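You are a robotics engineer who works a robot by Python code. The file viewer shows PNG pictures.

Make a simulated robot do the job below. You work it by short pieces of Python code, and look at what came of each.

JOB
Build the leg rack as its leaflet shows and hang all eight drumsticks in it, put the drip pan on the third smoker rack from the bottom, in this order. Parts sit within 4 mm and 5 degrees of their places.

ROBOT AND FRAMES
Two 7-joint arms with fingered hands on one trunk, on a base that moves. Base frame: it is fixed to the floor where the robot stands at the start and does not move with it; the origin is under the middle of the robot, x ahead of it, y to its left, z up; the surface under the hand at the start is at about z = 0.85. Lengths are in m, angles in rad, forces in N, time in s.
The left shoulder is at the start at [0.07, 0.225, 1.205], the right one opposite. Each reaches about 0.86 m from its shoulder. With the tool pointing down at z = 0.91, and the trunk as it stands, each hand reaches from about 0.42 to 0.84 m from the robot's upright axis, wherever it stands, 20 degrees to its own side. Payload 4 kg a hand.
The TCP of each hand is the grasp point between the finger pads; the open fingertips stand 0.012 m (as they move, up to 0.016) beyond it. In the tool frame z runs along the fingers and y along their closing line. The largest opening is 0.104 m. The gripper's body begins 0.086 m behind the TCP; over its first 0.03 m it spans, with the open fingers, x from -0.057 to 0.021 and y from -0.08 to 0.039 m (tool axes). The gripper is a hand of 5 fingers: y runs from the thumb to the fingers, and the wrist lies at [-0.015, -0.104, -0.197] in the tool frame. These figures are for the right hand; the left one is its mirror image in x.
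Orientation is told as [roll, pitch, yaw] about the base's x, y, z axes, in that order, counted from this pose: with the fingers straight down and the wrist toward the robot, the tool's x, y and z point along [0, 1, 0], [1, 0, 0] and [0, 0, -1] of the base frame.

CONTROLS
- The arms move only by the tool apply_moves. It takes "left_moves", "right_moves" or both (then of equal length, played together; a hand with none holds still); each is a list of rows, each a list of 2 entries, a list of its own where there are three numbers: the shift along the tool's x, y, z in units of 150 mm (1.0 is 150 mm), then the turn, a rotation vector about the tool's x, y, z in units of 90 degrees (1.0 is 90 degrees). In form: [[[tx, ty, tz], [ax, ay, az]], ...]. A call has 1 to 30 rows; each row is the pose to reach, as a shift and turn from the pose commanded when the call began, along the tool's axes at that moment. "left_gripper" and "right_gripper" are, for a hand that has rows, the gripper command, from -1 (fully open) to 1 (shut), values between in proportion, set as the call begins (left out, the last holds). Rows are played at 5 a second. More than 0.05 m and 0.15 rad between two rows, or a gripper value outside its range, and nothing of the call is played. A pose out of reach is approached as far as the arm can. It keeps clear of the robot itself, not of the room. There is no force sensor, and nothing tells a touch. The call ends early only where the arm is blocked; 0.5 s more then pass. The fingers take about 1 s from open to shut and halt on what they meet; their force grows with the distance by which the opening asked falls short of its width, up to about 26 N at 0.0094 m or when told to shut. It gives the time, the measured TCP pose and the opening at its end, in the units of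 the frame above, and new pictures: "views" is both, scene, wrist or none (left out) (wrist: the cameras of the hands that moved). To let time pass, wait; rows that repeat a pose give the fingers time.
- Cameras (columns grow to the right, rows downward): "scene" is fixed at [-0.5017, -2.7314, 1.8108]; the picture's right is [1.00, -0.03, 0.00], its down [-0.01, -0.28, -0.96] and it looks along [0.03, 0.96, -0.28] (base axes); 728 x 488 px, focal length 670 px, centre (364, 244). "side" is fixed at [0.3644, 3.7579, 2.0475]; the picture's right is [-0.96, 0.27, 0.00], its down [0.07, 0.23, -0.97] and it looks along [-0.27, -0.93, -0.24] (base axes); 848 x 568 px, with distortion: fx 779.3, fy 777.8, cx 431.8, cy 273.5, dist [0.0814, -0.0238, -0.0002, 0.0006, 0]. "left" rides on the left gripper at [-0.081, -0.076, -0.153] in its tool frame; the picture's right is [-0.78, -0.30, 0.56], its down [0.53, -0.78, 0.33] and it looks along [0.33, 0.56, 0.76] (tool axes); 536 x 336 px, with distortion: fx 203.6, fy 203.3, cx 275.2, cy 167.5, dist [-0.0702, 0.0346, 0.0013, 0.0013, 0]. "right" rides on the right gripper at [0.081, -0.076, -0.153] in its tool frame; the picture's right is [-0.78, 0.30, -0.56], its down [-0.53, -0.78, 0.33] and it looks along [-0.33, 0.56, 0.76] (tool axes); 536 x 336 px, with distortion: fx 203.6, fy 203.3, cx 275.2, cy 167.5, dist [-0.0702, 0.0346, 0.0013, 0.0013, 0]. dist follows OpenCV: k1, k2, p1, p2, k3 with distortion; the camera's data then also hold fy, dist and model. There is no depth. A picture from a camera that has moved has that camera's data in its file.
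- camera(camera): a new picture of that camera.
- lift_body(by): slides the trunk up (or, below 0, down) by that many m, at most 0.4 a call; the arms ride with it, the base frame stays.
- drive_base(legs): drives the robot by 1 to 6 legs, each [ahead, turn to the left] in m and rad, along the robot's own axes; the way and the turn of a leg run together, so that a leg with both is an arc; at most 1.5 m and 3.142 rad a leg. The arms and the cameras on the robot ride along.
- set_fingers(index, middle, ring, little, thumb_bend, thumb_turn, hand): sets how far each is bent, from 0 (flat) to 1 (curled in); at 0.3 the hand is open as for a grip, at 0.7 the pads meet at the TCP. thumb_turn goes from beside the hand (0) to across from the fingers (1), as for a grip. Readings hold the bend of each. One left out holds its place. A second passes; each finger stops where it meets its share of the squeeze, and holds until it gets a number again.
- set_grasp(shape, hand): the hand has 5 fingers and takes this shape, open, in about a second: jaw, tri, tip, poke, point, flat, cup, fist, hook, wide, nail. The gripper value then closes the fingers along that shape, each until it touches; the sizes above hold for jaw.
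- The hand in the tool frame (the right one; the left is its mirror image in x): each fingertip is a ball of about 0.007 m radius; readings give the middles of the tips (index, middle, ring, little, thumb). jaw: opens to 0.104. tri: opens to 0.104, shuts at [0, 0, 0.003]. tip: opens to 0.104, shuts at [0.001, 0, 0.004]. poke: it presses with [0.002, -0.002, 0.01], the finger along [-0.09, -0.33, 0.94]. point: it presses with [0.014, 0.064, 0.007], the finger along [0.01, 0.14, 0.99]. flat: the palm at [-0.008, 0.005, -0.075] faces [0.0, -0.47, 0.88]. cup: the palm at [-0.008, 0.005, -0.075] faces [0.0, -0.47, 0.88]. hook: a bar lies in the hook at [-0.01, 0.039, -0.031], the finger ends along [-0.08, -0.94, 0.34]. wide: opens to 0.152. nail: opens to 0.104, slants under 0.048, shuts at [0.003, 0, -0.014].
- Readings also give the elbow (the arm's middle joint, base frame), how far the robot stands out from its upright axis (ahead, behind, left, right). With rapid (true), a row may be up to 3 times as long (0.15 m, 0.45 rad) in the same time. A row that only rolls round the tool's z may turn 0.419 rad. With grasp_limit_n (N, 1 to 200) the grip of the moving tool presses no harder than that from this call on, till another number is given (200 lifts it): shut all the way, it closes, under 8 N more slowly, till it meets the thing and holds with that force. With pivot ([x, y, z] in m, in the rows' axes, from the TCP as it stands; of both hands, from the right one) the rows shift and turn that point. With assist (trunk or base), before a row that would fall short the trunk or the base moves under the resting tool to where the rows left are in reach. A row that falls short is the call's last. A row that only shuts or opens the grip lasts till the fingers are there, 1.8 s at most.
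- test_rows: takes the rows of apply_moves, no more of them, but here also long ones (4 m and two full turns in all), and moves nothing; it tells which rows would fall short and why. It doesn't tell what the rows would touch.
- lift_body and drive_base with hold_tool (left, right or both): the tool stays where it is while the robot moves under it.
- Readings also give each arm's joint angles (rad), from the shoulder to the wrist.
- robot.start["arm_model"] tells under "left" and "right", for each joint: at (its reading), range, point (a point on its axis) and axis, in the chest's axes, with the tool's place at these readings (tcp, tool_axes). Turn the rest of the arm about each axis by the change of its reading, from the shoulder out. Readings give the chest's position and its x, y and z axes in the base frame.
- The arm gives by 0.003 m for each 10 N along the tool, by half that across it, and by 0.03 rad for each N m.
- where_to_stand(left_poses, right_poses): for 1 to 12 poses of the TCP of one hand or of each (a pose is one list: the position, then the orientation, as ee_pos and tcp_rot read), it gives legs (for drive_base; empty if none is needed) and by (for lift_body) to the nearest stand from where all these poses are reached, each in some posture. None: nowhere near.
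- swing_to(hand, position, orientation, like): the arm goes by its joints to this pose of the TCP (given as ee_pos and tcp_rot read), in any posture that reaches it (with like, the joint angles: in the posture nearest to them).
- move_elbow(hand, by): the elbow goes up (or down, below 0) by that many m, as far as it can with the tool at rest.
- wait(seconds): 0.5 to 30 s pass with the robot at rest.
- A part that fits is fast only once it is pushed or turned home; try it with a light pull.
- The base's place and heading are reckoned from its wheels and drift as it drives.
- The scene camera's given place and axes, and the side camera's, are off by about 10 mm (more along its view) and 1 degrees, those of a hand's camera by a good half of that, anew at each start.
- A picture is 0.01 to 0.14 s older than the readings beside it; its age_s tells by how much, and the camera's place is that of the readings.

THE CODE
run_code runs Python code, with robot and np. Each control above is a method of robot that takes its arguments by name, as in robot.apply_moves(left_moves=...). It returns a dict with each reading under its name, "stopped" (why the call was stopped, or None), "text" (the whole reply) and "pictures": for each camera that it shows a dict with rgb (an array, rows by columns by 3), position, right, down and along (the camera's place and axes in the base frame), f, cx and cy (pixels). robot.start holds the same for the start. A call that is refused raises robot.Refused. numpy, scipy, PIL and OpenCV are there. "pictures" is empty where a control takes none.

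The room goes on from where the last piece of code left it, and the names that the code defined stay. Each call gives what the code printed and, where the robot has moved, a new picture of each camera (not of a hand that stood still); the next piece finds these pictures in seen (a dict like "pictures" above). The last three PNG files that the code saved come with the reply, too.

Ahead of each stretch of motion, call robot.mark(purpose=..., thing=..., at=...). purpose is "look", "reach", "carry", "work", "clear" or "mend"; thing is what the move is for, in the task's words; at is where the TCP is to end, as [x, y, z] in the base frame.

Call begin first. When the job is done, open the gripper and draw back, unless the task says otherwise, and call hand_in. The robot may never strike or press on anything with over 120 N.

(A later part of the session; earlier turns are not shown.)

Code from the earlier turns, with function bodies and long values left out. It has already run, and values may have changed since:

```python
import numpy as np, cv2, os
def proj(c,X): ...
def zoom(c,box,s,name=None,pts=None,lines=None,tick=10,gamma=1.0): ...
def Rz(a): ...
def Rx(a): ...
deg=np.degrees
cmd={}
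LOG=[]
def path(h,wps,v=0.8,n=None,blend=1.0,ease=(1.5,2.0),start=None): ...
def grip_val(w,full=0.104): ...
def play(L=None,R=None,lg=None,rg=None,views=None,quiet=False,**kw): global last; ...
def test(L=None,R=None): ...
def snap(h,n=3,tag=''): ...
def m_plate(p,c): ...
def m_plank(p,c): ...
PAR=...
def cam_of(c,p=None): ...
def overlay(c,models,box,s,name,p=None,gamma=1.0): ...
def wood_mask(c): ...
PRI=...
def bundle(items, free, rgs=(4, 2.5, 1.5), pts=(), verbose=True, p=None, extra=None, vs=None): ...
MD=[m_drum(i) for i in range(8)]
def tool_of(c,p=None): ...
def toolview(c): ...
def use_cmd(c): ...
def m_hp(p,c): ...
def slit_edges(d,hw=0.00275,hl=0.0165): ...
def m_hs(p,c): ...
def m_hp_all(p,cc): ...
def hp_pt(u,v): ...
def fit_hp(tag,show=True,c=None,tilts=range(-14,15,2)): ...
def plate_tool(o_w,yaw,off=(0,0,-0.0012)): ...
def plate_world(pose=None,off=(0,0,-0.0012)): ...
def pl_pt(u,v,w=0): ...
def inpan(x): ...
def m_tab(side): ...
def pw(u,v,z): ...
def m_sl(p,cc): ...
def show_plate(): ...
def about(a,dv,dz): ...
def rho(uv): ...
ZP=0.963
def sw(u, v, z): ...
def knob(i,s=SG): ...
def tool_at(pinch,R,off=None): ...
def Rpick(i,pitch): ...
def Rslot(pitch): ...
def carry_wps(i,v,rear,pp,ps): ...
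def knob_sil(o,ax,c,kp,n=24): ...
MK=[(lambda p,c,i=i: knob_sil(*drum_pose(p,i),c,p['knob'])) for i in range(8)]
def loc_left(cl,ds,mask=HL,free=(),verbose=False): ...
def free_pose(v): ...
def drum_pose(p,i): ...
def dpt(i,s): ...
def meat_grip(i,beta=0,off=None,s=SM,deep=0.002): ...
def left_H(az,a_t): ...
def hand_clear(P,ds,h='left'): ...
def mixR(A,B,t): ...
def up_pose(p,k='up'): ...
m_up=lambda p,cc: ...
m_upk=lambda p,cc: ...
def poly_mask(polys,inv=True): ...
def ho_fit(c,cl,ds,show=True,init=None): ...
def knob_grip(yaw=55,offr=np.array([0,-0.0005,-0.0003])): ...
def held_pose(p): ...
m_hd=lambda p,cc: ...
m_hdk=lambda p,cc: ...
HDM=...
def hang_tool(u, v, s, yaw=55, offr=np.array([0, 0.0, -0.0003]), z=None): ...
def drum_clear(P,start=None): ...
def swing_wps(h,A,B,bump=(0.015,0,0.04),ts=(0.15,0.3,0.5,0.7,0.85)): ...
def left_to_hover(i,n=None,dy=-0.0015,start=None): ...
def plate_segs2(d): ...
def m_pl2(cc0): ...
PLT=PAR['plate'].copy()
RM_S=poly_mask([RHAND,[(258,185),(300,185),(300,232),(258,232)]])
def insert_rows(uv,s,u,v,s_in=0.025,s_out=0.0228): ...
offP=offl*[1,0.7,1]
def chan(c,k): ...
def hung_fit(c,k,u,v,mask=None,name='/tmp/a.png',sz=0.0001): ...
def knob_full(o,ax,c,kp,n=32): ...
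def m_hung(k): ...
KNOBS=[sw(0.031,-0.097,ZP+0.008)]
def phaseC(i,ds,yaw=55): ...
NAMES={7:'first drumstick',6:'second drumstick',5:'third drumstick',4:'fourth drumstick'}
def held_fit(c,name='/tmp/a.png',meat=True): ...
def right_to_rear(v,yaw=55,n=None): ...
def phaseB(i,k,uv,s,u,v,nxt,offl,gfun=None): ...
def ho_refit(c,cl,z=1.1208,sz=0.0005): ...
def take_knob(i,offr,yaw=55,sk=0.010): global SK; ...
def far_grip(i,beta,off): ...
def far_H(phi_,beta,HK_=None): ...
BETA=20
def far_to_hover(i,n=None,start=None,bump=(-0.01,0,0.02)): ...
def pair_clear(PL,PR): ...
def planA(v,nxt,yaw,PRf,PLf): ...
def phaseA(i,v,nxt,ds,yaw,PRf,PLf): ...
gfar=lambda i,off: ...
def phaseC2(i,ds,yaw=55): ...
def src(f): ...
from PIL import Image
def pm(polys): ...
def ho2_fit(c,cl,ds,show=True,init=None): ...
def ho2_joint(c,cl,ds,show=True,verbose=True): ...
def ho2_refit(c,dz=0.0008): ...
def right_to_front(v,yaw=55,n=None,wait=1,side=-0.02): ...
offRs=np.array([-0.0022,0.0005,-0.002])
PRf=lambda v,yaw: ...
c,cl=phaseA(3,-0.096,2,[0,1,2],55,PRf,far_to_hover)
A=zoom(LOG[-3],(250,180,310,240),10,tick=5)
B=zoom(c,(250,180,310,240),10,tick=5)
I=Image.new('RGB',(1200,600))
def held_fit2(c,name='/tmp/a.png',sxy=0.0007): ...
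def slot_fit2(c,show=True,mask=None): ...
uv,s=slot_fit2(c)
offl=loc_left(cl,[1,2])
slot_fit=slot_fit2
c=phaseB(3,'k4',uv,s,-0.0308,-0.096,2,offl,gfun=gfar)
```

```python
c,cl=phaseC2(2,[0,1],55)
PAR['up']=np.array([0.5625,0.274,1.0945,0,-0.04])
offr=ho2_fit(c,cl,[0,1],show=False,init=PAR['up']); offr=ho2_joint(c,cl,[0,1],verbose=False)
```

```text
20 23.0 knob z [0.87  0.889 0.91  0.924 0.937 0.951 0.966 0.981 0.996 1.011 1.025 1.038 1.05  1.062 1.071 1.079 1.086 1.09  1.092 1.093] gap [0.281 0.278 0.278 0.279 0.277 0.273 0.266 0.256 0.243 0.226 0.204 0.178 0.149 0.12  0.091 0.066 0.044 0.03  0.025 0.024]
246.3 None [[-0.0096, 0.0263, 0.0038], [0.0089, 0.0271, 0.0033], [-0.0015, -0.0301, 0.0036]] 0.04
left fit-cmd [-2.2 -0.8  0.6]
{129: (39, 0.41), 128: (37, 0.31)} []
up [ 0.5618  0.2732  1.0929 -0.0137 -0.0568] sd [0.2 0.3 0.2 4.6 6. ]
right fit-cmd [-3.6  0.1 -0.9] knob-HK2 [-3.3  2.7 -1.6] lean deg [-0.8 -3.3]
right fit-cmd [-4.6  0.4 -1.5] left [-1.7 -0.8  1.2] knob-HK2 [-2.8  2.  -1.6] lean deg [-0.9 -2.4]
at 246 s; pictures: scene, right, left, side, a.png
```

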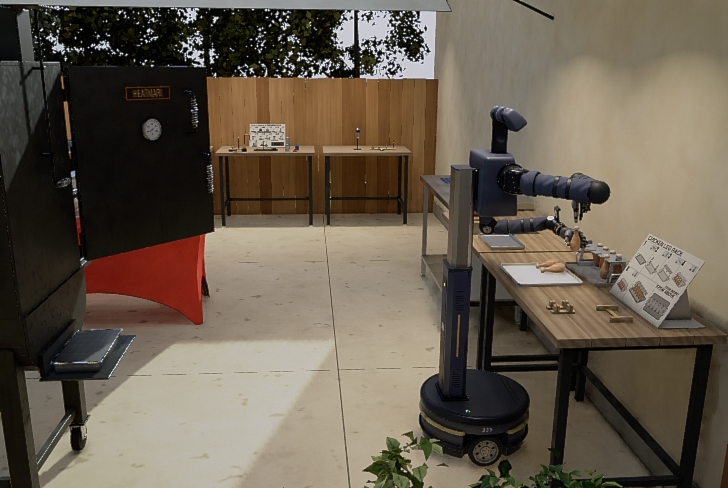

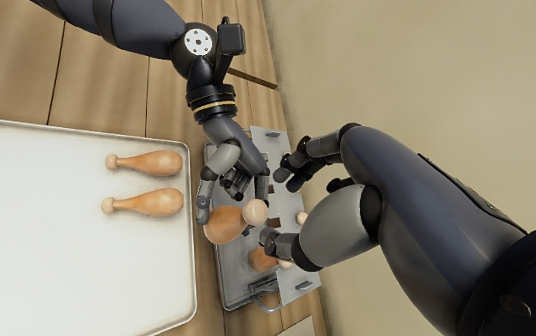

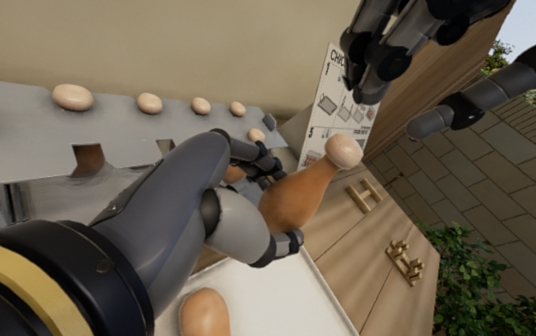

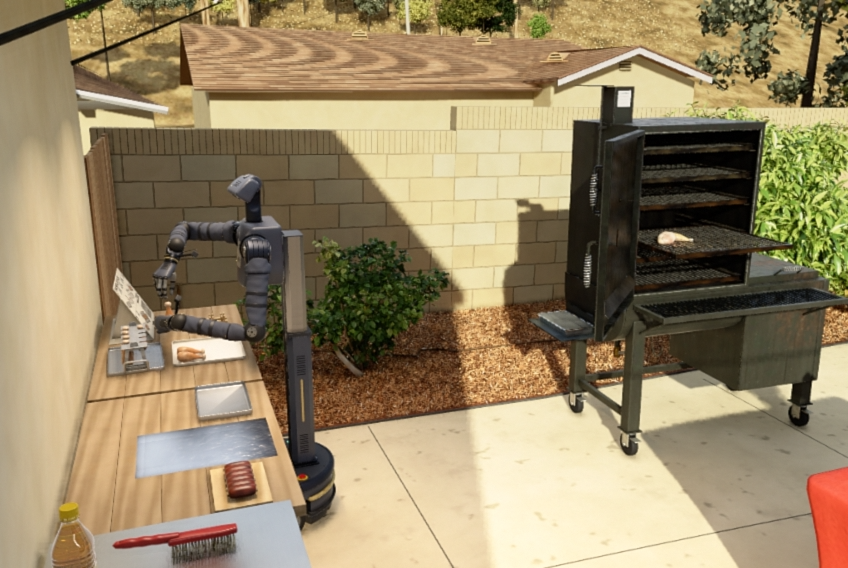

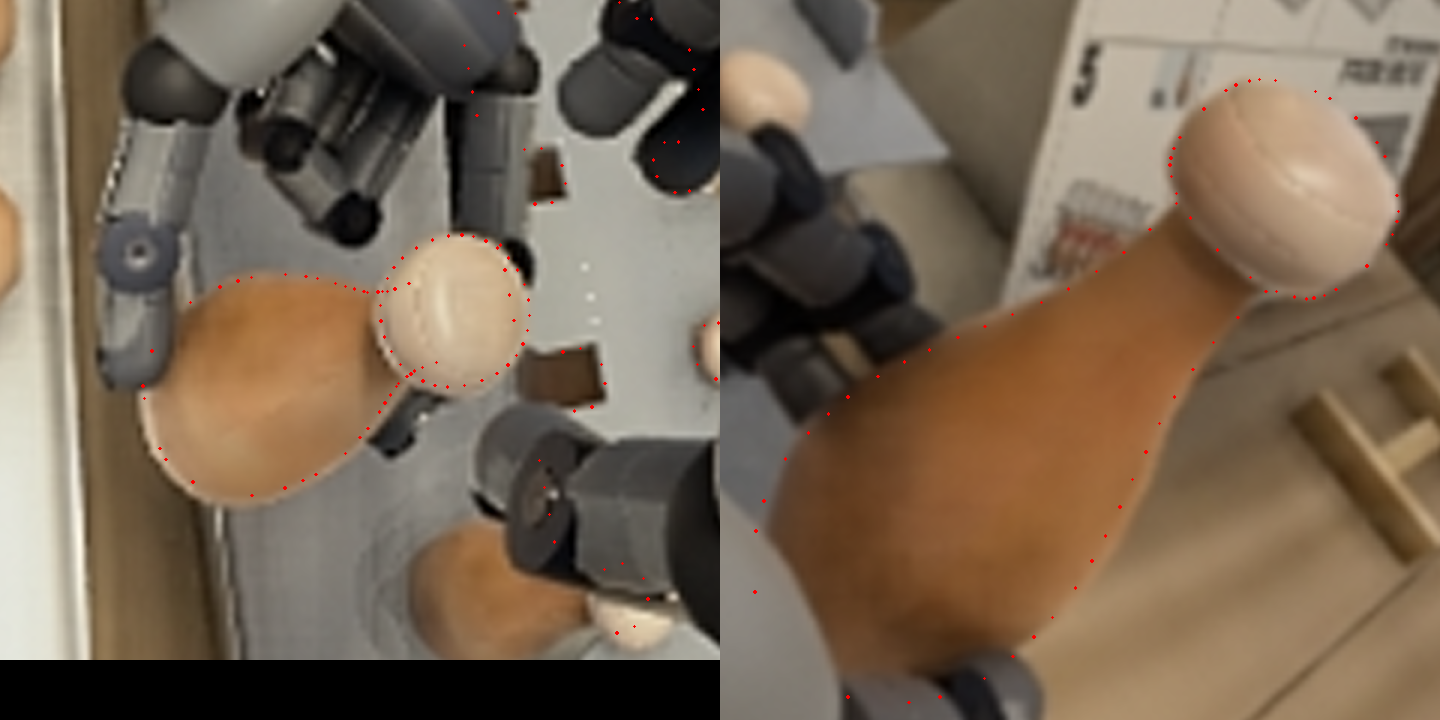

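```python
ho2_refit(c)
held_fit=lambda c,name='/tmp/a.png',meat=True: held_fit2(c,name)
c=take_knob(2,offr,55,sk=0.010)
```

```text
knob-HK2 [-3.3  1.6 -0.7] lean deg [-0.5 -2.2]
248.9 [[0.0093, 0.0175, 0.0044], [-0.0088, 0.0173, 0.0041], [-0.0004, -0.019, 0.0019]] span 0.0364
held: knob end [ 1.   1.  -5.6] tips at s 9.4 lean [ 2.3 -2.5] world lean [-0.7 -3. ]
at 249 s; pictures: scene, right, side, a.png
```

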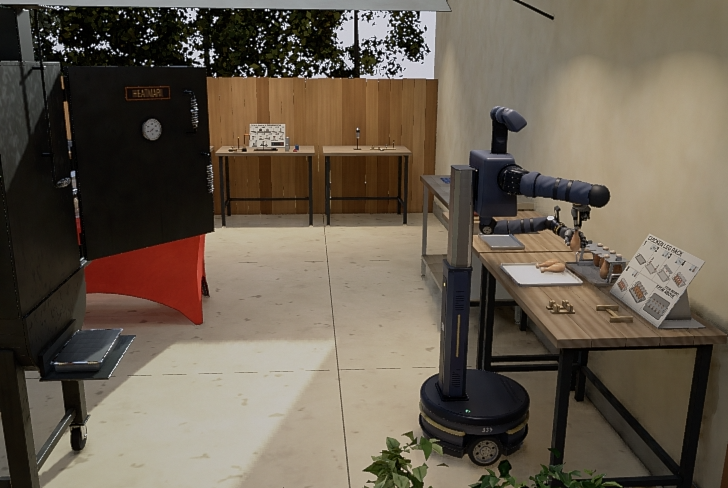

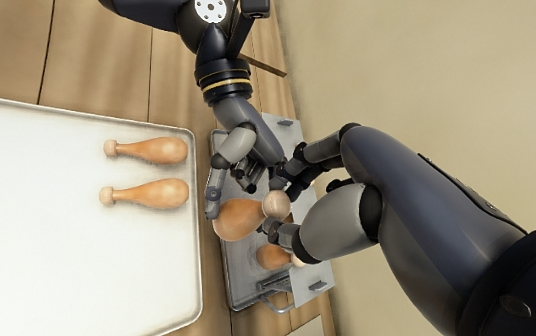

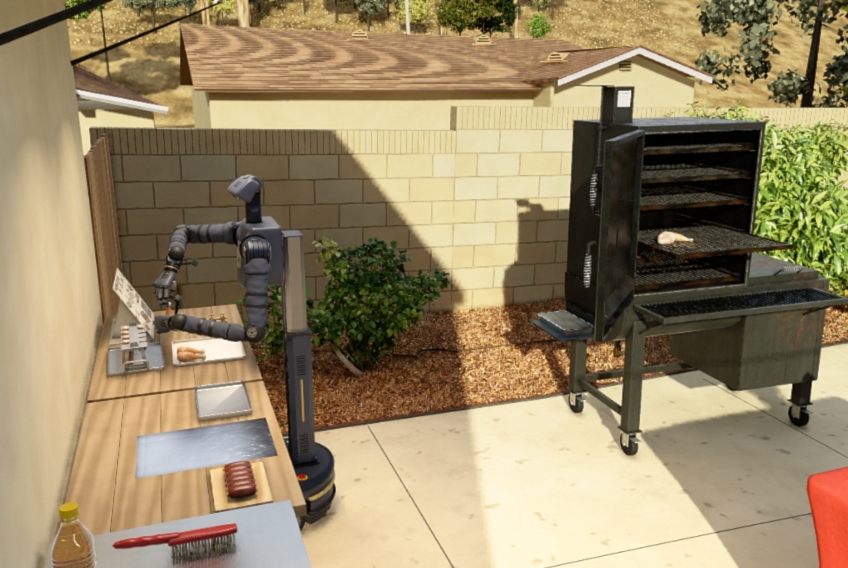

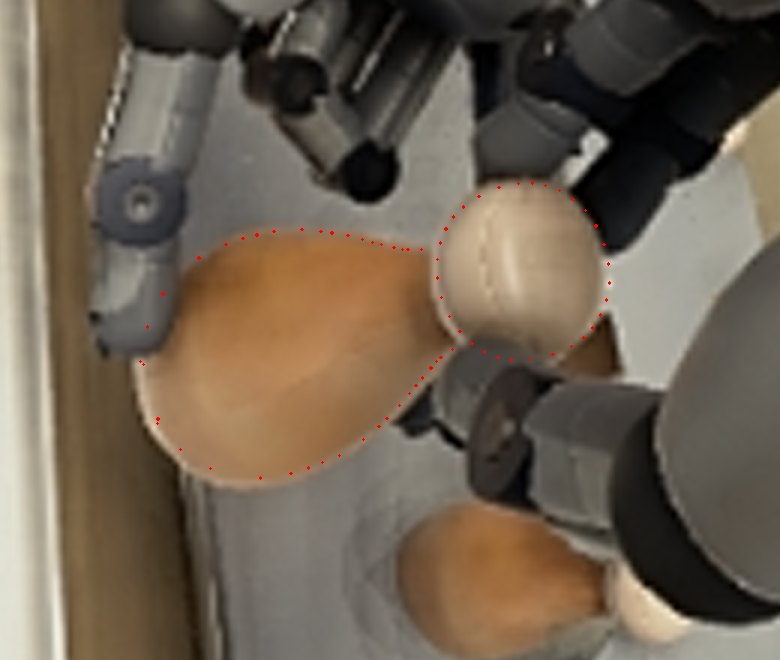

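```python
for wait,side in ((0,-0.024),(0,-0.03),(1,-0.03)):
    PL,PR=planA(-0.032,1,55,lambda v,yaw: right_to_front(v,yaw,wait=wait,side=side),far_to_hover)
    print(len(PL),len(PR),pair_clear(PL,PR),drum_clear(PR),hand_clear(PL,[0,1]))
    if side==-0.024: print(np.array([p for p,R in PL]).round(3)[:9]); print(np.array([p for p,R in PR]).round(3))
```

```text
22 11 [ 5.  5.  4. 11. -0.  5. 11. 30. 51. 69. 79. 83. 86. 88. 91. 93. 95. 96. 97. 97. 98. 98.] [83. 83. 81. 74. 51. 30. 17. 11.  9.  5.  4.] [89. 89. 91. 98. 97. 96. 96. 96. 94. 92. 90. 88. 86. 85. 83. 79. 74. 69. 65. 60. 56. 55.]
[[0.566 0.271 1.005]
 [0.566 0.271 1.005]
 [0.569 0.28  1.008]
 [0.573 0.296 1.014]
 [0.569 0.295 1.013]
 [0.555 0.292 1.008]
 [0.542 0.29  1.003]
 [0.53  0.289 0.997]
 [0.52  0.288 0.991]]
[[0.566 0.27  1.089]
 [0.566 0.27  1.089]
 [0.568 0.266 1.089]
 [0.576 0.255 1.087]
 [0.596 0.255 1.074]
 [0.612 0.258 1.056]
 [0.624 0.26  1.036]
 [0.635 0.261 1.015]
 [0.644 0.261 0.997]
 [0.65  0.262 0.987]
 [0.652 0.262 0.983]]
22 11 [ 5.  5.  4. 14.  3.  6. 11. 29. 51. 69. 79. 83. 86. 88. 91. 93. 95. 96. 97. 97. 98. 98.] [83. 83. 82. 76. 53. 32. 18. 11.  9.  5.  4.] [89. 89. 91. 98. 97. 96. 96. 96. 94. 92. 90. 88. 86. 85. 83. 79. 74. 69. 65. 60. 56. 55.]
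22 12 [ 5.  5.  6. 13.  9. -2.  4. 21. 40. 61. 77. 83. 86. 88. 91. 93. 95. 96. 97. 97. 98. 98.] [83. 83. 83. 82. 76. 53. 32. 18. 11.  9.  5.  4.] [89. 89. 91. 98. 97. 96. 96. 96. 94. 92. 90. 88. 86. 85. 83. 79. 74. 69. 65. 60. 56. 55.]
at 249 s; pictures: none, as the robot has not moved
```

```python
def planA2(v,nxt,yaw,back=0.05,side=-0.015,wait=1,bump=(-0.02,0,0.02),dest=None):
    PR=right_to_front(v,yaw,wait=wait,side=side); p,R=cmd['left']; bk=(p-back*R[:,2],R)
    if dest is None:
        g,_=far_grip(nxt,BETA,offP); g=(g[0]+[0,-0.0015,0],g[1]); dest=(g[0]+[0,0,0.045],g[1])
    PL=path('left',[bk]+swing_wps('left',bk,dest,bump=bump),v=0.9,ease=(2,2.5),blend=0.7)
    return [cmd['left']]*2+PL,[cmd['right']]*2+PR
for back,side,wait in ((0.045,-0.012,0),(0.045,-0.012,1),(0.055,-0.01,0),(0.055,-0.01,1),(0.05,-0.02,0)):
    PL,PR=planA2(-0.032,1,55,back,side,wait)
    print(back,side,wait,len(PL),len(PR),pair_clear(PL,PR)[:12],drum_clear(PR)[-5:],hand_clear(PL,[0,1]).min())
print(np.array([p for p,R in PL]).round(3)[:9]); print(np.array([p for p,R in PR]).round(3))
```

```text
0.045 -0.012 0 20 10 [ 5.  5.  3.  9. 10. 19. 38. 61. 80. 92. 96. 98.] [21. 12.  9.  6.  4.] 55.0
0.045 -0.012 1 20 11 [ 5.  5.  7. 13. -1.  8. 28. 50. 71. 89. 96. 98.] [21. 12.  9.  6.  4.] 55.0
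0.055 -0.01 0 21 10 [ 5.  5.  2. 14. 17. 22. 36. 57. 76. 87. 95. 98.] [21. 12.  9.  6.  4.] 55.0
0.055 -0.01 1 21 11 [ 5.  5.  6. 19. 10. 16. 26. 46. 67. 84. 95. 98.] [21. 12.  9.  6.  4.] 55.0
0.05 -0.02 0 21 11 [ 5.  5.  4. 18. 12. 20. 29. 48. 69. 85. 95. 97.] [17. 11.  9.  5.  4.] 55.0
[[0.566 0.271 1.005]
 [0.566 0.271 1.005]
 [0.569 0.281 1.008]
 [0.572 0.309 1.018]
 [0.558 0.311 1.015]
 [0.542 0.307 1.009]
 [0.529 0.304 1.003]
 [0.517 0.303 0.996]
 [0.507 0.302 0.989]]
[[0.566 0.27  1.089]
 [0.566 0.27  1.089]
 [0.568 0.267 1.089]
 [0.578 0.257 1.087]
 [0.597 0.257 1.073]
 [0.612 0.259 1.055]
 [0.625 0.26  1.035]
 [0.635 0.261 1.014]
 [0.644 0.261 0.997]
 [0.65  0.262 0.987]
 [0.652 0.262 0.983]]
at 249 s; pictures: none, as the robot has not moved
```

```python
def right_to_front(v,yaw=55,n=None,wait=1,side=-0.02,du=0.004):
    f=lambda u,vv,z=None: hang_tool(u,vv,0.024,yaw,offRs,z)
    p,R=cmd['right']; o,a=held_pose(PAR); X=(p+offRs+R@(o+0.024*a)-sw(0,0,0))@Rz(PLT[3])
    b=f(-0.098,X[1]*0.2+v*0.8,1.035); b=(b[0],mixR(R,b[1],0.8))
    a_=f(X[0]+du,X[1]+side,X[2]); a_=(a_[0],mixR(R,a_[1],0.2))
    return [cmd['right']]*wait+path('right',[a_,b,f(-0.081,v,0.99),f(-0.064,v)],v=0.55,ease=(2.5,3),n=n,blend=0.8)
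def phaseA2(i,PL,PR,ds,nxt):
    print(len(PL),len(PR),'pair',pair_clear(PL,PR)[:10],'drum',drum_clear(PR).min(),'hand',hand_clear(PL,ds).min() if len(ds) else None)
    assert pair_clear(PL,PR)[3:].min()>=9
    t=test(L=PL,R=PR); assert 'every row' in t, t
    robot.mark(purpose='carry',thing=NAMES[i],at=list(map(float,PR[-1][0])))
    r=play(L=PL,R=PR,lg=grip_val(0.058),quiet=True); t=np.array(r['right_fingertips']); print(r['time_s'],r['stopped'],'span',round((t[0,1]+t[1,1])/2-t[4,1],4))
    c=snap('right',3,'pre d%d'%i); c['id']=len(LOG)-1; use_cmd(c)
    cl=snap('left',3,'hover %s'%nxt); cl['id']=len(LOG)-1
    return c,cl
PL,PR=planA2(-0.032,1,55,0.056,-0.012,0)
c,cl=phaseA2(2,PL,PR,[0,1],1)
held_fit2(c); uv,s=slot_fit2(c); offl=loc_left(cl,[0,1])
```

```text
21 10 pair [ 5.  5.  5. 18. 18. 22. 35. 56. 75. 87.] drum 4.0 hand 55.0
254.3 None span 0.0344
held: knob end [ 1.9  0.3 -5.5] tips at s 9.3 lean [ 2.8 -1.6] world lean [0.  1.1]
{131: (124, 0.16)} []
v131 [-0.0026  0.     -0.0009  0.0005  0.0021 -0.0001] sd [0.6 0.6 0.3 1.9 2.  1.1]
fit-cmd [-2.9  0.3 -2.4] neck at u,v [-65.8 -31.7] plate top at s 23.5 lean [-0.   1.1]
fit-cmd [-1.2  0.4  4.2] [0.35 0.01 0.1 ]
at 254 s; pictures: scene, right, left, side, a.png, b.png
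```

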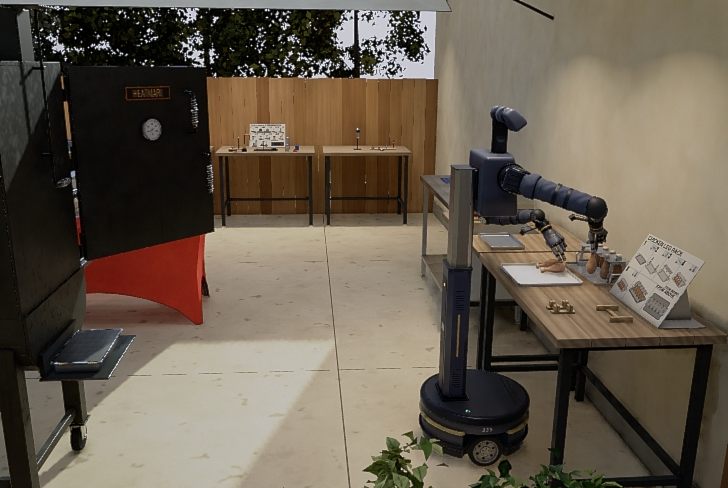

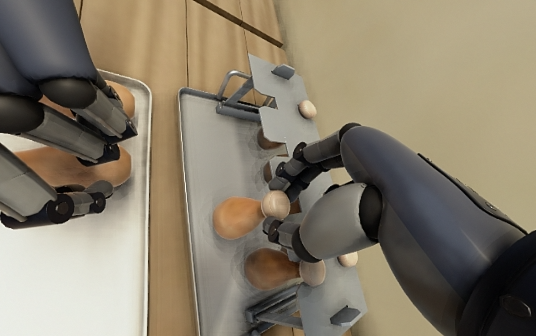

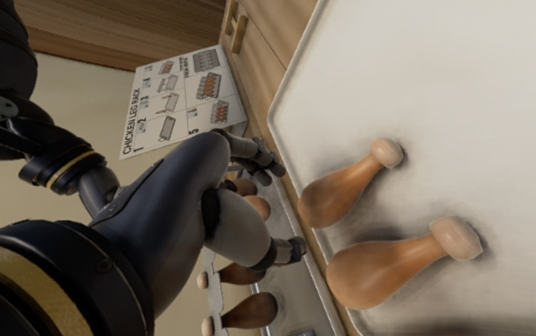

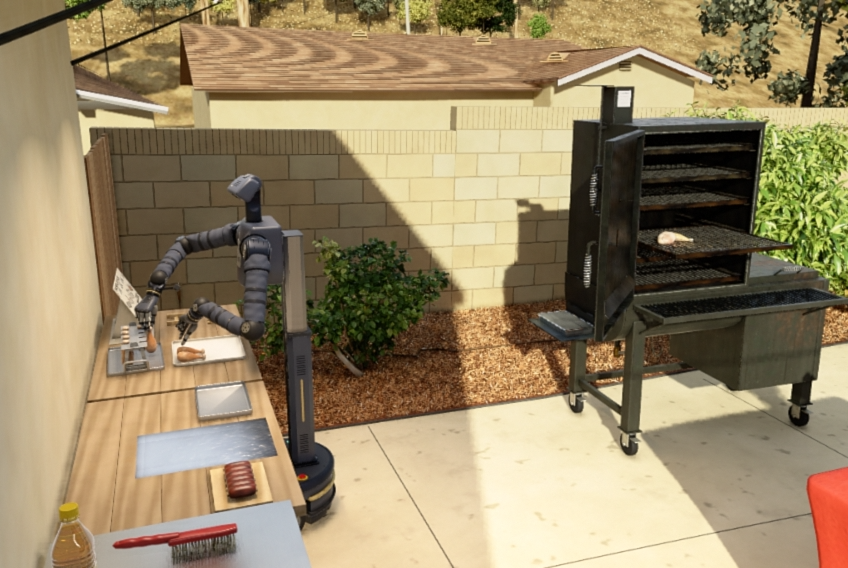

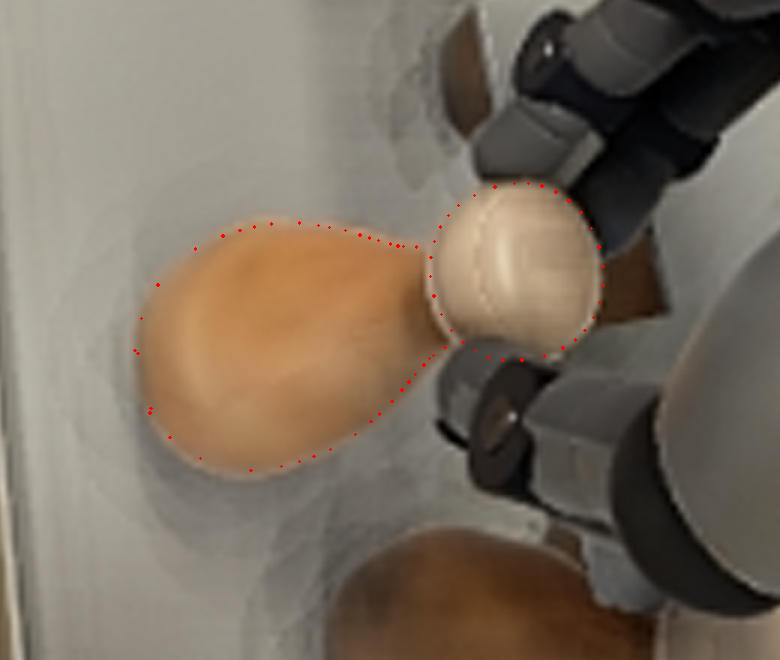

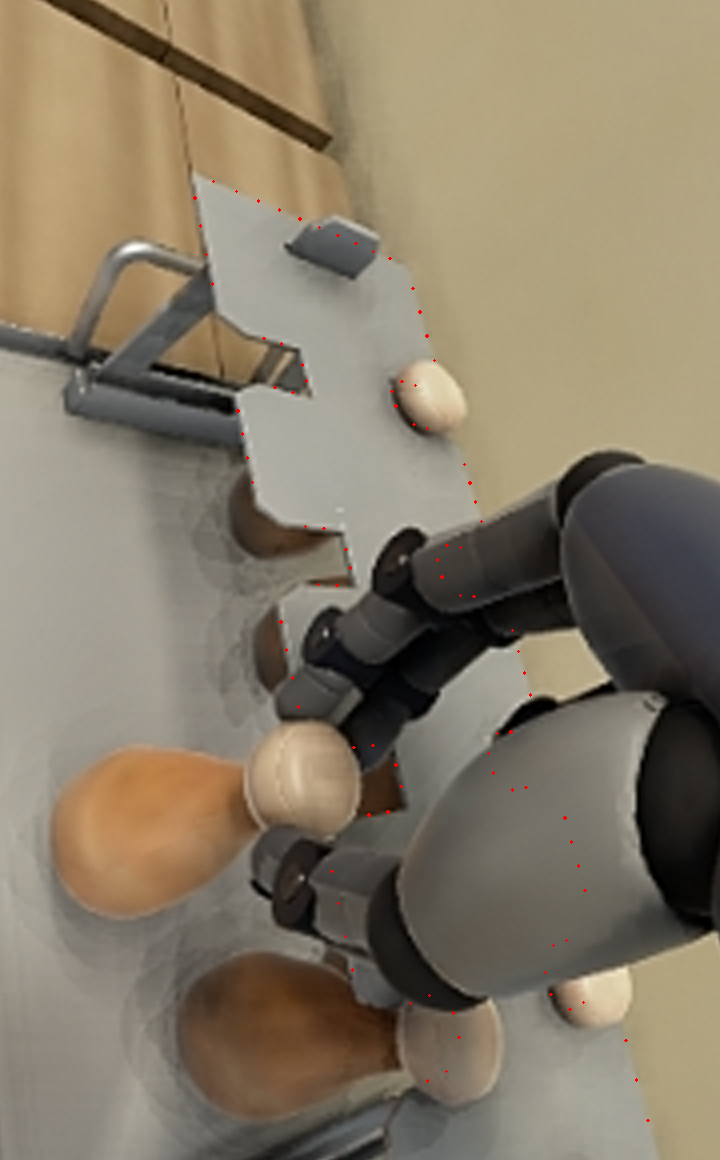

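```python
mk=np.ones((336,536),bool); mk[:264,:]=False; mk[264:285,295:303]=False
hung_fit(c,'k4',-0.029,-0.096,mask=mk,name='/tmp/c.png')
print(gfar(1,offl)[0], cmd['left'][0], hand_clear(path('left',[gfar(1,offl)],n=5,ease=(1.5,3)),[0]))
c=phaseB(2,'k5',uv,s,-0.0305,-0.032,1,offl,gfun=gfar)
```

```text
k4 [-30.7 -96.9   0. ]
[0.5133 0.3228 0.8793] [0.5143 0.3205 0.9261] [54. 39. 27. 19. 17.]
fit-cmd [-2.2  0.9 -1.3] neck at u,v [-29.8 -31.5] plate top at s 20.2 lean [-0.1  1.1]
256.9 left [[-0.0095, 0.0267, 0.0037], [0.0087, 0.0269, 0.0036], [-0.0007, -0.031, 0.0025]] 0.0416
fit-cmd [-2.2  1.5 -1.4] neck at u,v [-30.5 -31. ] plate top at s 18.2 lean [0.  1.1]
k5 [-28.5 -29.6   0. ]
at 257 s; pictures: scene, right, left, side, c.png, a.png
```

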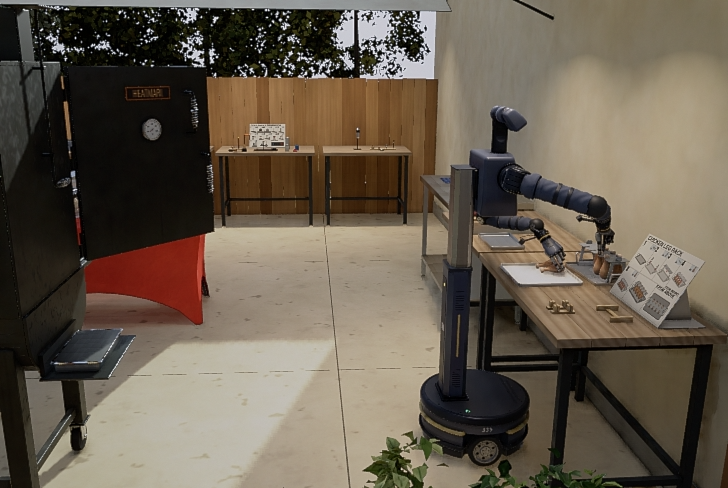

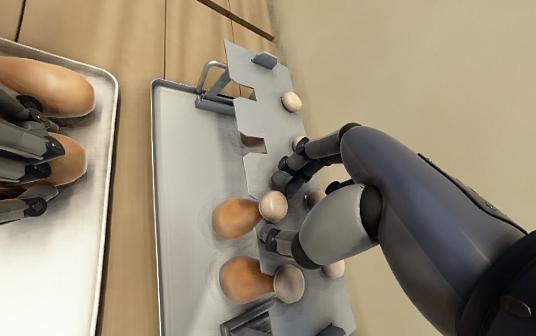

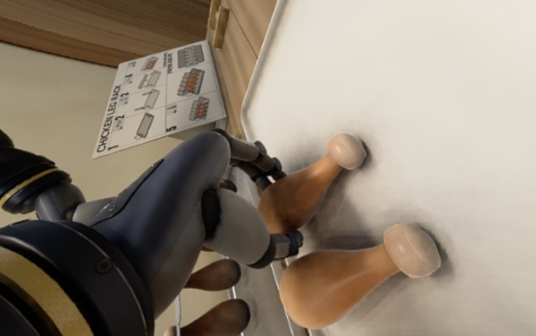

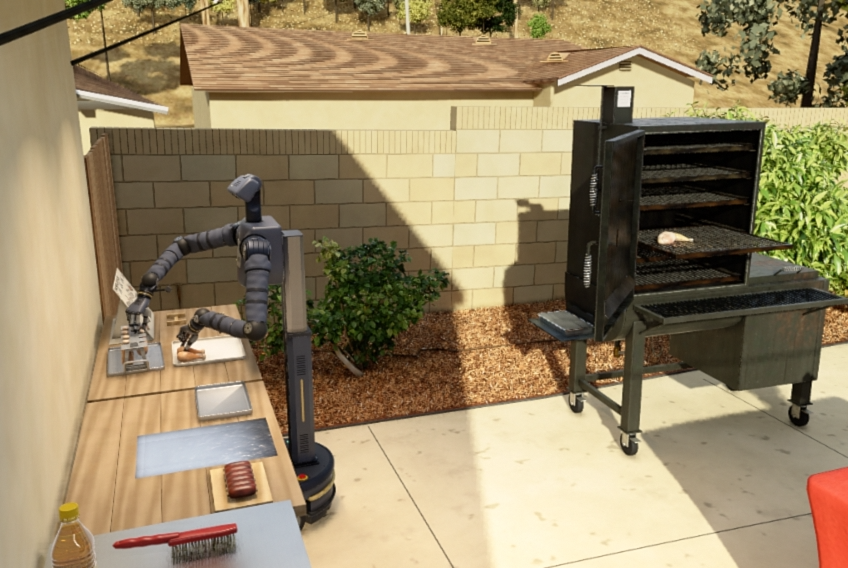

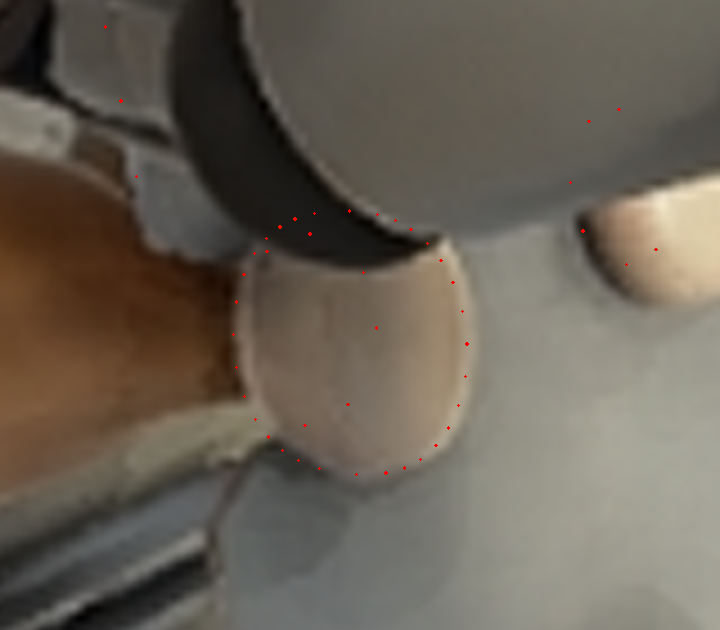

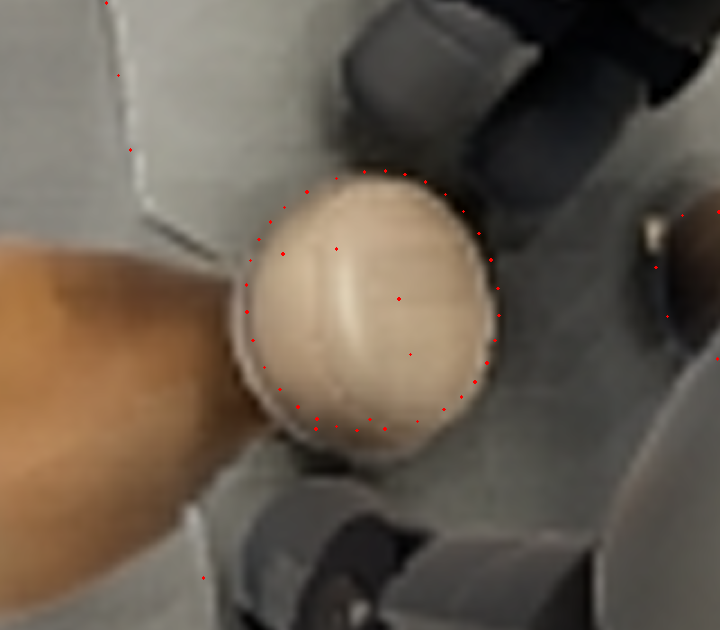

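```python
PAR['k5']=np.array([-0.0296,-0.0317,0]); KNOBS[-1]=sw(-0.0296,-0.0317,ZP+0.008)
c,cl=phaseC2(1,[0],55)
PAR['up']=np.array([0.5625,0.273,1.094,0,-0.04])
offr=ho2_fit(c,cl,[0],show=False,init=PAR['up']); offr=ho2_joint(c,cl,[0],verbose=False)
```

```text
20 22.0 knob z [0.87  0.888 0.91  0.924 0.937 0.951 0.966 0.981 0.996 1.011 1.025 1.038 1.05  1.062 1.071 1.079 1.086 1.09  1.092 1.093] gap [0.283 0.28  0.279 0.28  0.277 0.273 0.267 0.257 0.244 0.228 0.206 0.179 0.15  0.119 0.089 0.063 0.042 0.029 0.024 0.024]
261.4 None [[-0.0083, 0.0265, 0.0047], [0.0086, 0.026, 0.0039], [-0.0001, -0.0294, 0.0024]] 0.039
left fit-cmd [-2.3 -0.1  1.6]
{136: (45, 0.43), 135: (41, 0.55)} []
up [ 0.562   0.2761  1.0953 -0.0164 -0.0866] sd [0.2 0.3 0.2 4.6 5.5]
right fit-cmd [-2.9 -0.  -0.8] knob-HK2 [-3.2  5.3  0.8] lean deg [-0.9 -4.9]
right fit-cmd [-2.4 -1.1 -1.8] left [-2.5  0.3  2.3] knob-HK2 [-2.2  3.6  0.6] lean deg [-1.8 -4. ]
at 261 s; pictures: scene, right, left, side, a.png
```

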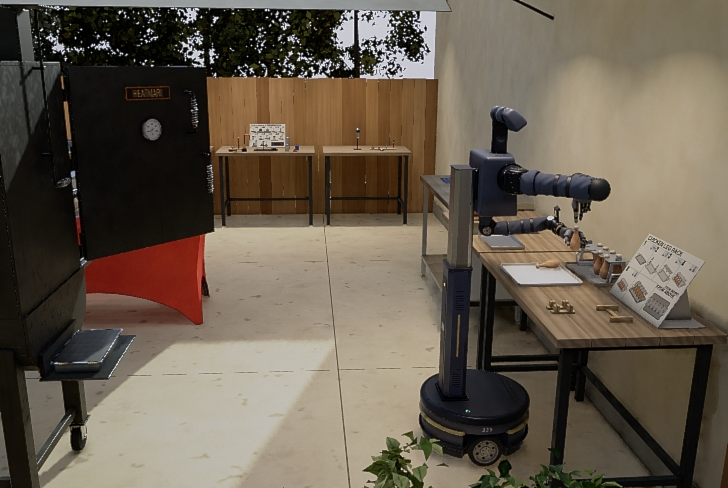

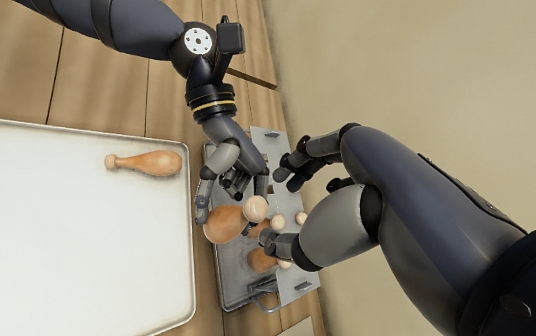

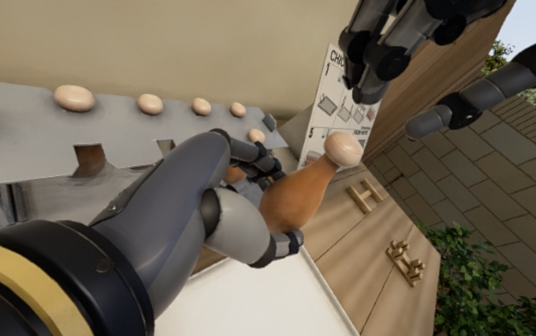

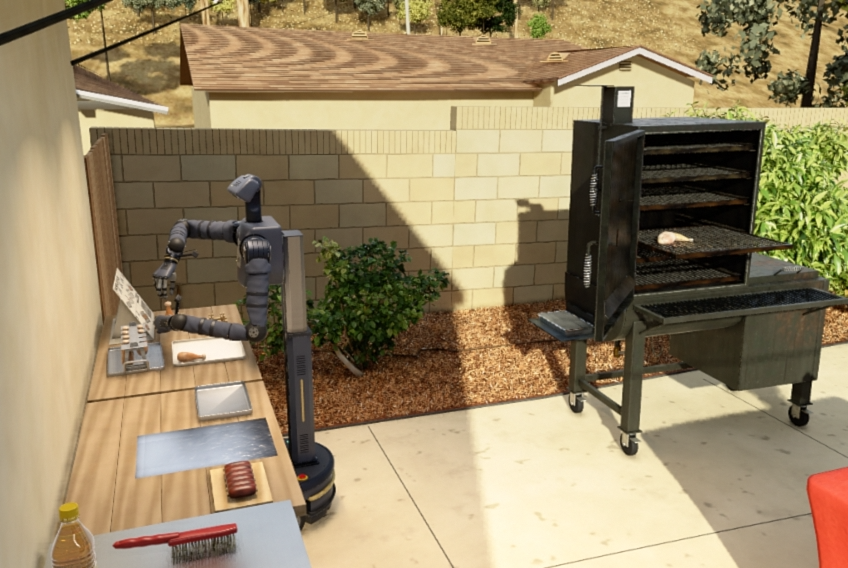

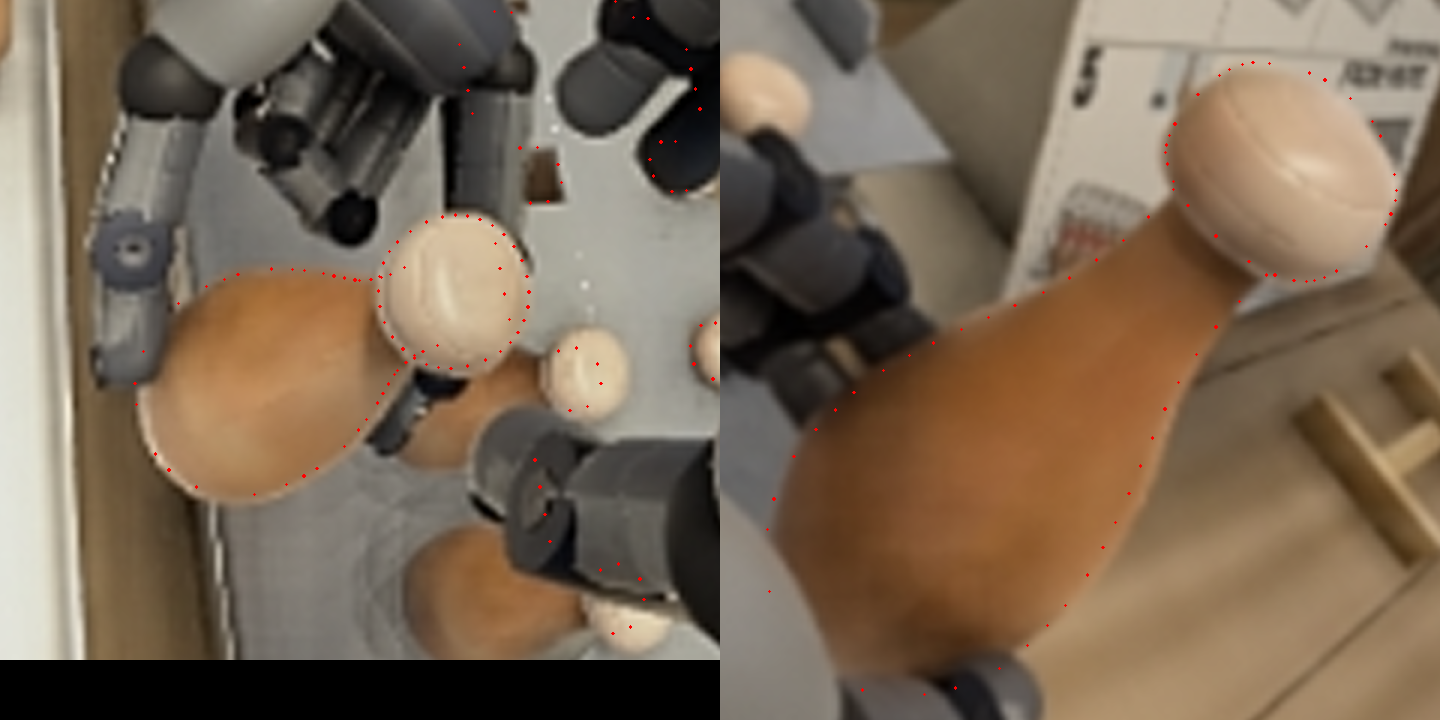

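```python
ho2_refit(c,dz=0.0004)
c=take_knob(1,offr,55,sk=0.010)
for yaw,back,side,wait in ((50,0.06,-0.012,0),(50,0.07,-0.012,1),(50,0.08,-0.008,1),(50,0.08,-0.005,2)):
    PL,PR=planA2(0.032,0,yaw,back,side,wait)
    print(back,side,wait,len(PL),len(PR),pair_clear(PL,PR)[:14],drum_clear(PR)[-5:],hand_clear(PL,[0]).min())
print(np.array([p for p,R in PL]).round(3)[:9]); print(np.array([p for p,R in PR]).round(3))
```

```text
knob-HK2 [-2.8  3.4  1.4] lean deg [-0.8 -3.8]
264.1 [[0.0096, 0.0172, 0.004], [-0.0087, 0.0182, 0.0045], [0.0008, -0.0195, 0.0036]] span 0.0372
held: knob end [ 0.8  0.8 -4.8] tips at s 8.6 lean [ 0.8 -2.2] world lean [ 0.5 -5.1]
0.06 -0.012 0 21 11 [ 5.  5.  5. 14. -1. -7.  5. 30. 54. 68. 77. 84. 87. 91.] [19. 11.  9.  5.  4.] 55.0
0.07 -0.012 1 21 12 [ 5.  5.  7. 24. 27.  6.  4. 17. 41. 62. 75. 84. 88. 91.] [19. 11.  9.  5.  4.] 55.0
0.08 -0.008 1 21 12 [ 5.  5.  7. 24. 35. 11.  5. 16. 40. 63. 76. 84. 88. 91.] [18. 11.  9.  5.  4.] 55.0
0.08 -0.005 2 21 13 [ 5.  5.  7. 24. 44. 22. 12. 14. 29. 51. 69. 82. 88. 91.] [18. 11.  9.  5.  4.] 55.0
[[0.566 0.271 1.005]
 [0.566 0.271 1.005]
 [0.569 0.281 1.009]
 [0.577 0.311 1.02 ]
 [0.575 0.342 1.028]
 [0.558 0.341 1.022]
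 [0.542 0.34  1.015]
 [0.528 0.341 1.008]
 [0.515 0.343 1.   ]]
[[0.564 0.274 1.091]
 [0.564 0.274 1.091]
 [0.564 0.274 1.091]
 [0.564 0.274 1.091]
 [0.567 0.27  1.091]
 [0.577 0.277 1.084]
 [0.593 0.292 1.072]
 [0.607 0.306 1.057]
 [0.619 0.316 1.038]
 [0.629 0.322 1.017]
 [0.638 0.325 0.998]
 [0.644 0.326 0.988]
 [0.646 0.326 0.984]]
at 264 s; pictures: scene, right, side, a.png
```

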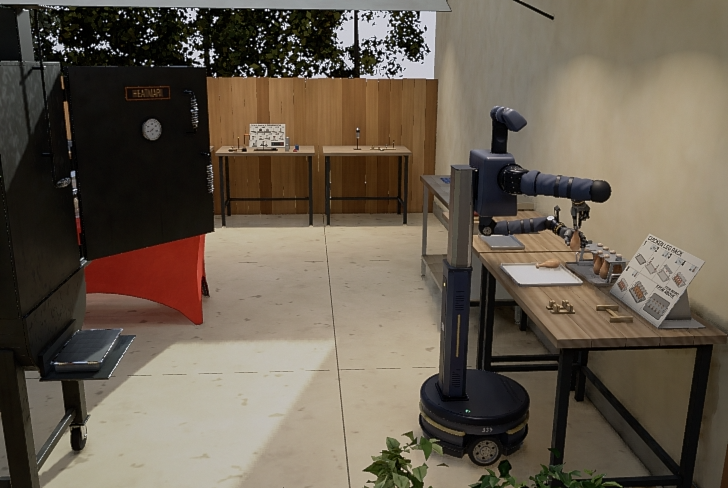

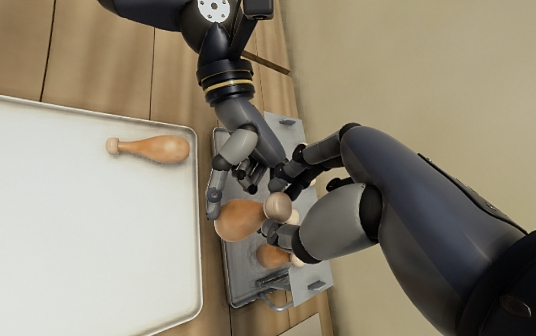

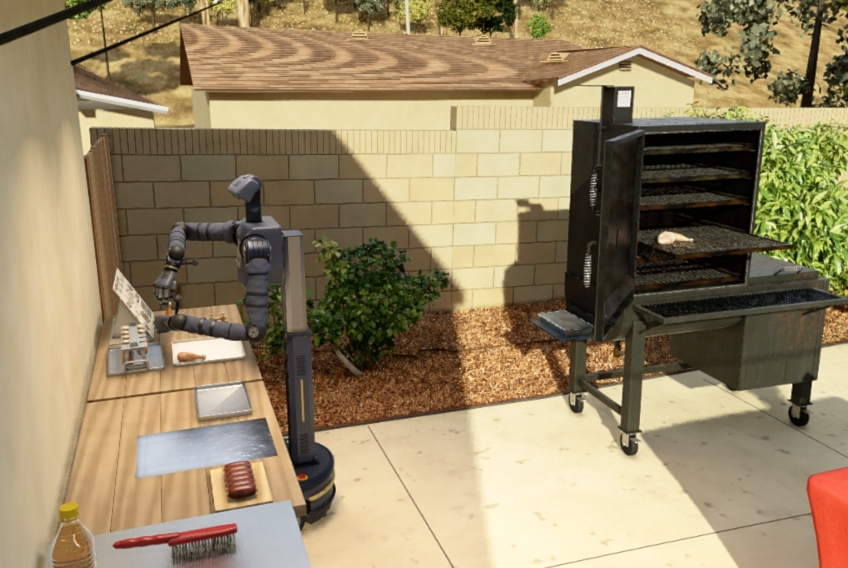

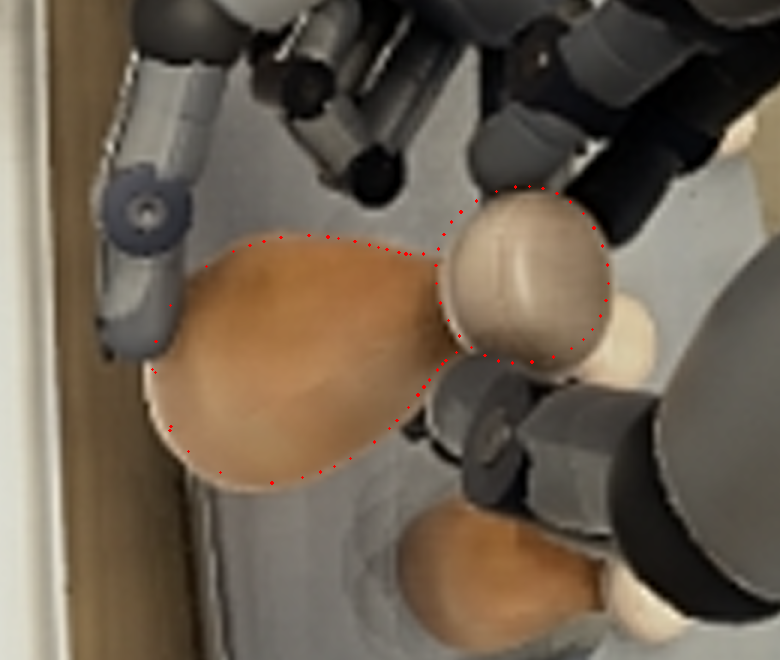

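```python
def planA2(v,nxt,yaw,back=0.05,side=-0.015,wait=1,bump=(-0.02,0,0.02),dest=None,du=0.004):
    PR=right_to_front(v,yaw,wait=wait,side=side,du=du); p,R=cmd['left']; bk=(p-back*R[:,2],R)
    if dest is None:
        g,_=far_grip(nxt,BETA,offP); g=(g[0]+[0,-0.0015,0],g[1]); dest=(g[0]+[0,0,0.045],g[1])
    PL=path('left',[bk]+swing_wps('left',bk,dest,bump=bump),v=0.9,ease=(2,2.5),blend=0.7)
    return [cmd['left']]*2+PL,[cmd['right']]*2+PR
for yaw,back,side,wait,du in ((50,0.075,-0.0,2,0.03),(50,0.075,0.0,1,0.035),(50,0.07,0.003,2,0.035),(50,0.08,0.003,1,0.035)):
    PL,PR=planA2(0.032,0,yaw,back,side,wait,du=du)
    print(back,side,wait,len(PL),len(PR),pair_clear(PL,PR)[:14],drum_clear(PR)[-7:],hand_clear(PL,[0]).min())
r=robot.camera(camera='right'); print(r.keys())
```

```text
0.075 -0.0 2 21 13 [ 5.  5.  7. 23. 34. 18. 10. 17. 30. 52. 68. 82. 88. 91.] [44. 28. 17. 11.  9.  5.  4.] 55.0
0.075 0.0 1 21 12 [ 5.  5.  7. 19. 26. 10.  8. 18. 41. 62. 75. 84. 88. 91.] [44. 27. 17. 11.  9.  5.  4.] 55.0
0.07 0.003 2 21 13 [ 5.  5.  7. 23. 28. 12.  7. 17. 31. 53. 68. 81. 88. 91.] [44. 27. 17. 11.  9.  5.  4.] 55.0
0.08 0.003 1 21 12 [ 5.  5.  7. 19. 30. 12.  9. 17. 40. 63. 76. 84. 88. 91.] [44. 27. 17. 11.  9.  5.  4.] 55.0
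dict_keys(['stopped', 'text', 'taken', 'pictures'])
at 264 s; pictures: none, as the robot has not moved
```

```python
PL,PR=planA2(0.032,0,50,0.075,0.0,2,du=0.025,bump=(-0.032,0.015,0.02))
print(pair_clear(PL,PR))
c,cl=phaseA2(1,PL,PR,[0],0)
held_fit2(c); uv,s=slot_fit2(c); offl=loc_left(cl,[0])
```

```text
[  5.   5.   7.  23.  35.  22.  18.  27.  44.  65.  85.  98. 104. 106. 108. 108. 106. 104. 100.  99.  98.]
21 13 pair [ 5.  5.  7. 23. 35. 22. 18. 27. 44. 65.] drum 4.0 hand 55.0
269.4 None span 0.0359
held: knob end [ 0.6 -0.1 -8.7] tips at s 12.5 lean [ 3.7 -3.4] world lean [-3.   0.7]
{138: (113, 0.18)} []
v138 [-0.0002  0.0004 -0.0008 -0.0021  0.0061  0.0022] sd [0.6 0.6 0.3 1.9 1.8 1. ]
fit-cmd [-1.4  0.4 -1.4] neck at u,v [-65.3  31.4] plate top at s 28.5 lean [-3.2  1. ]
fit-cmd [-1.6 -1.1  3. ] [0.01 0.18 0.12]
at 269 s; pictures: scene, right, left, side, a.png, b.png
```

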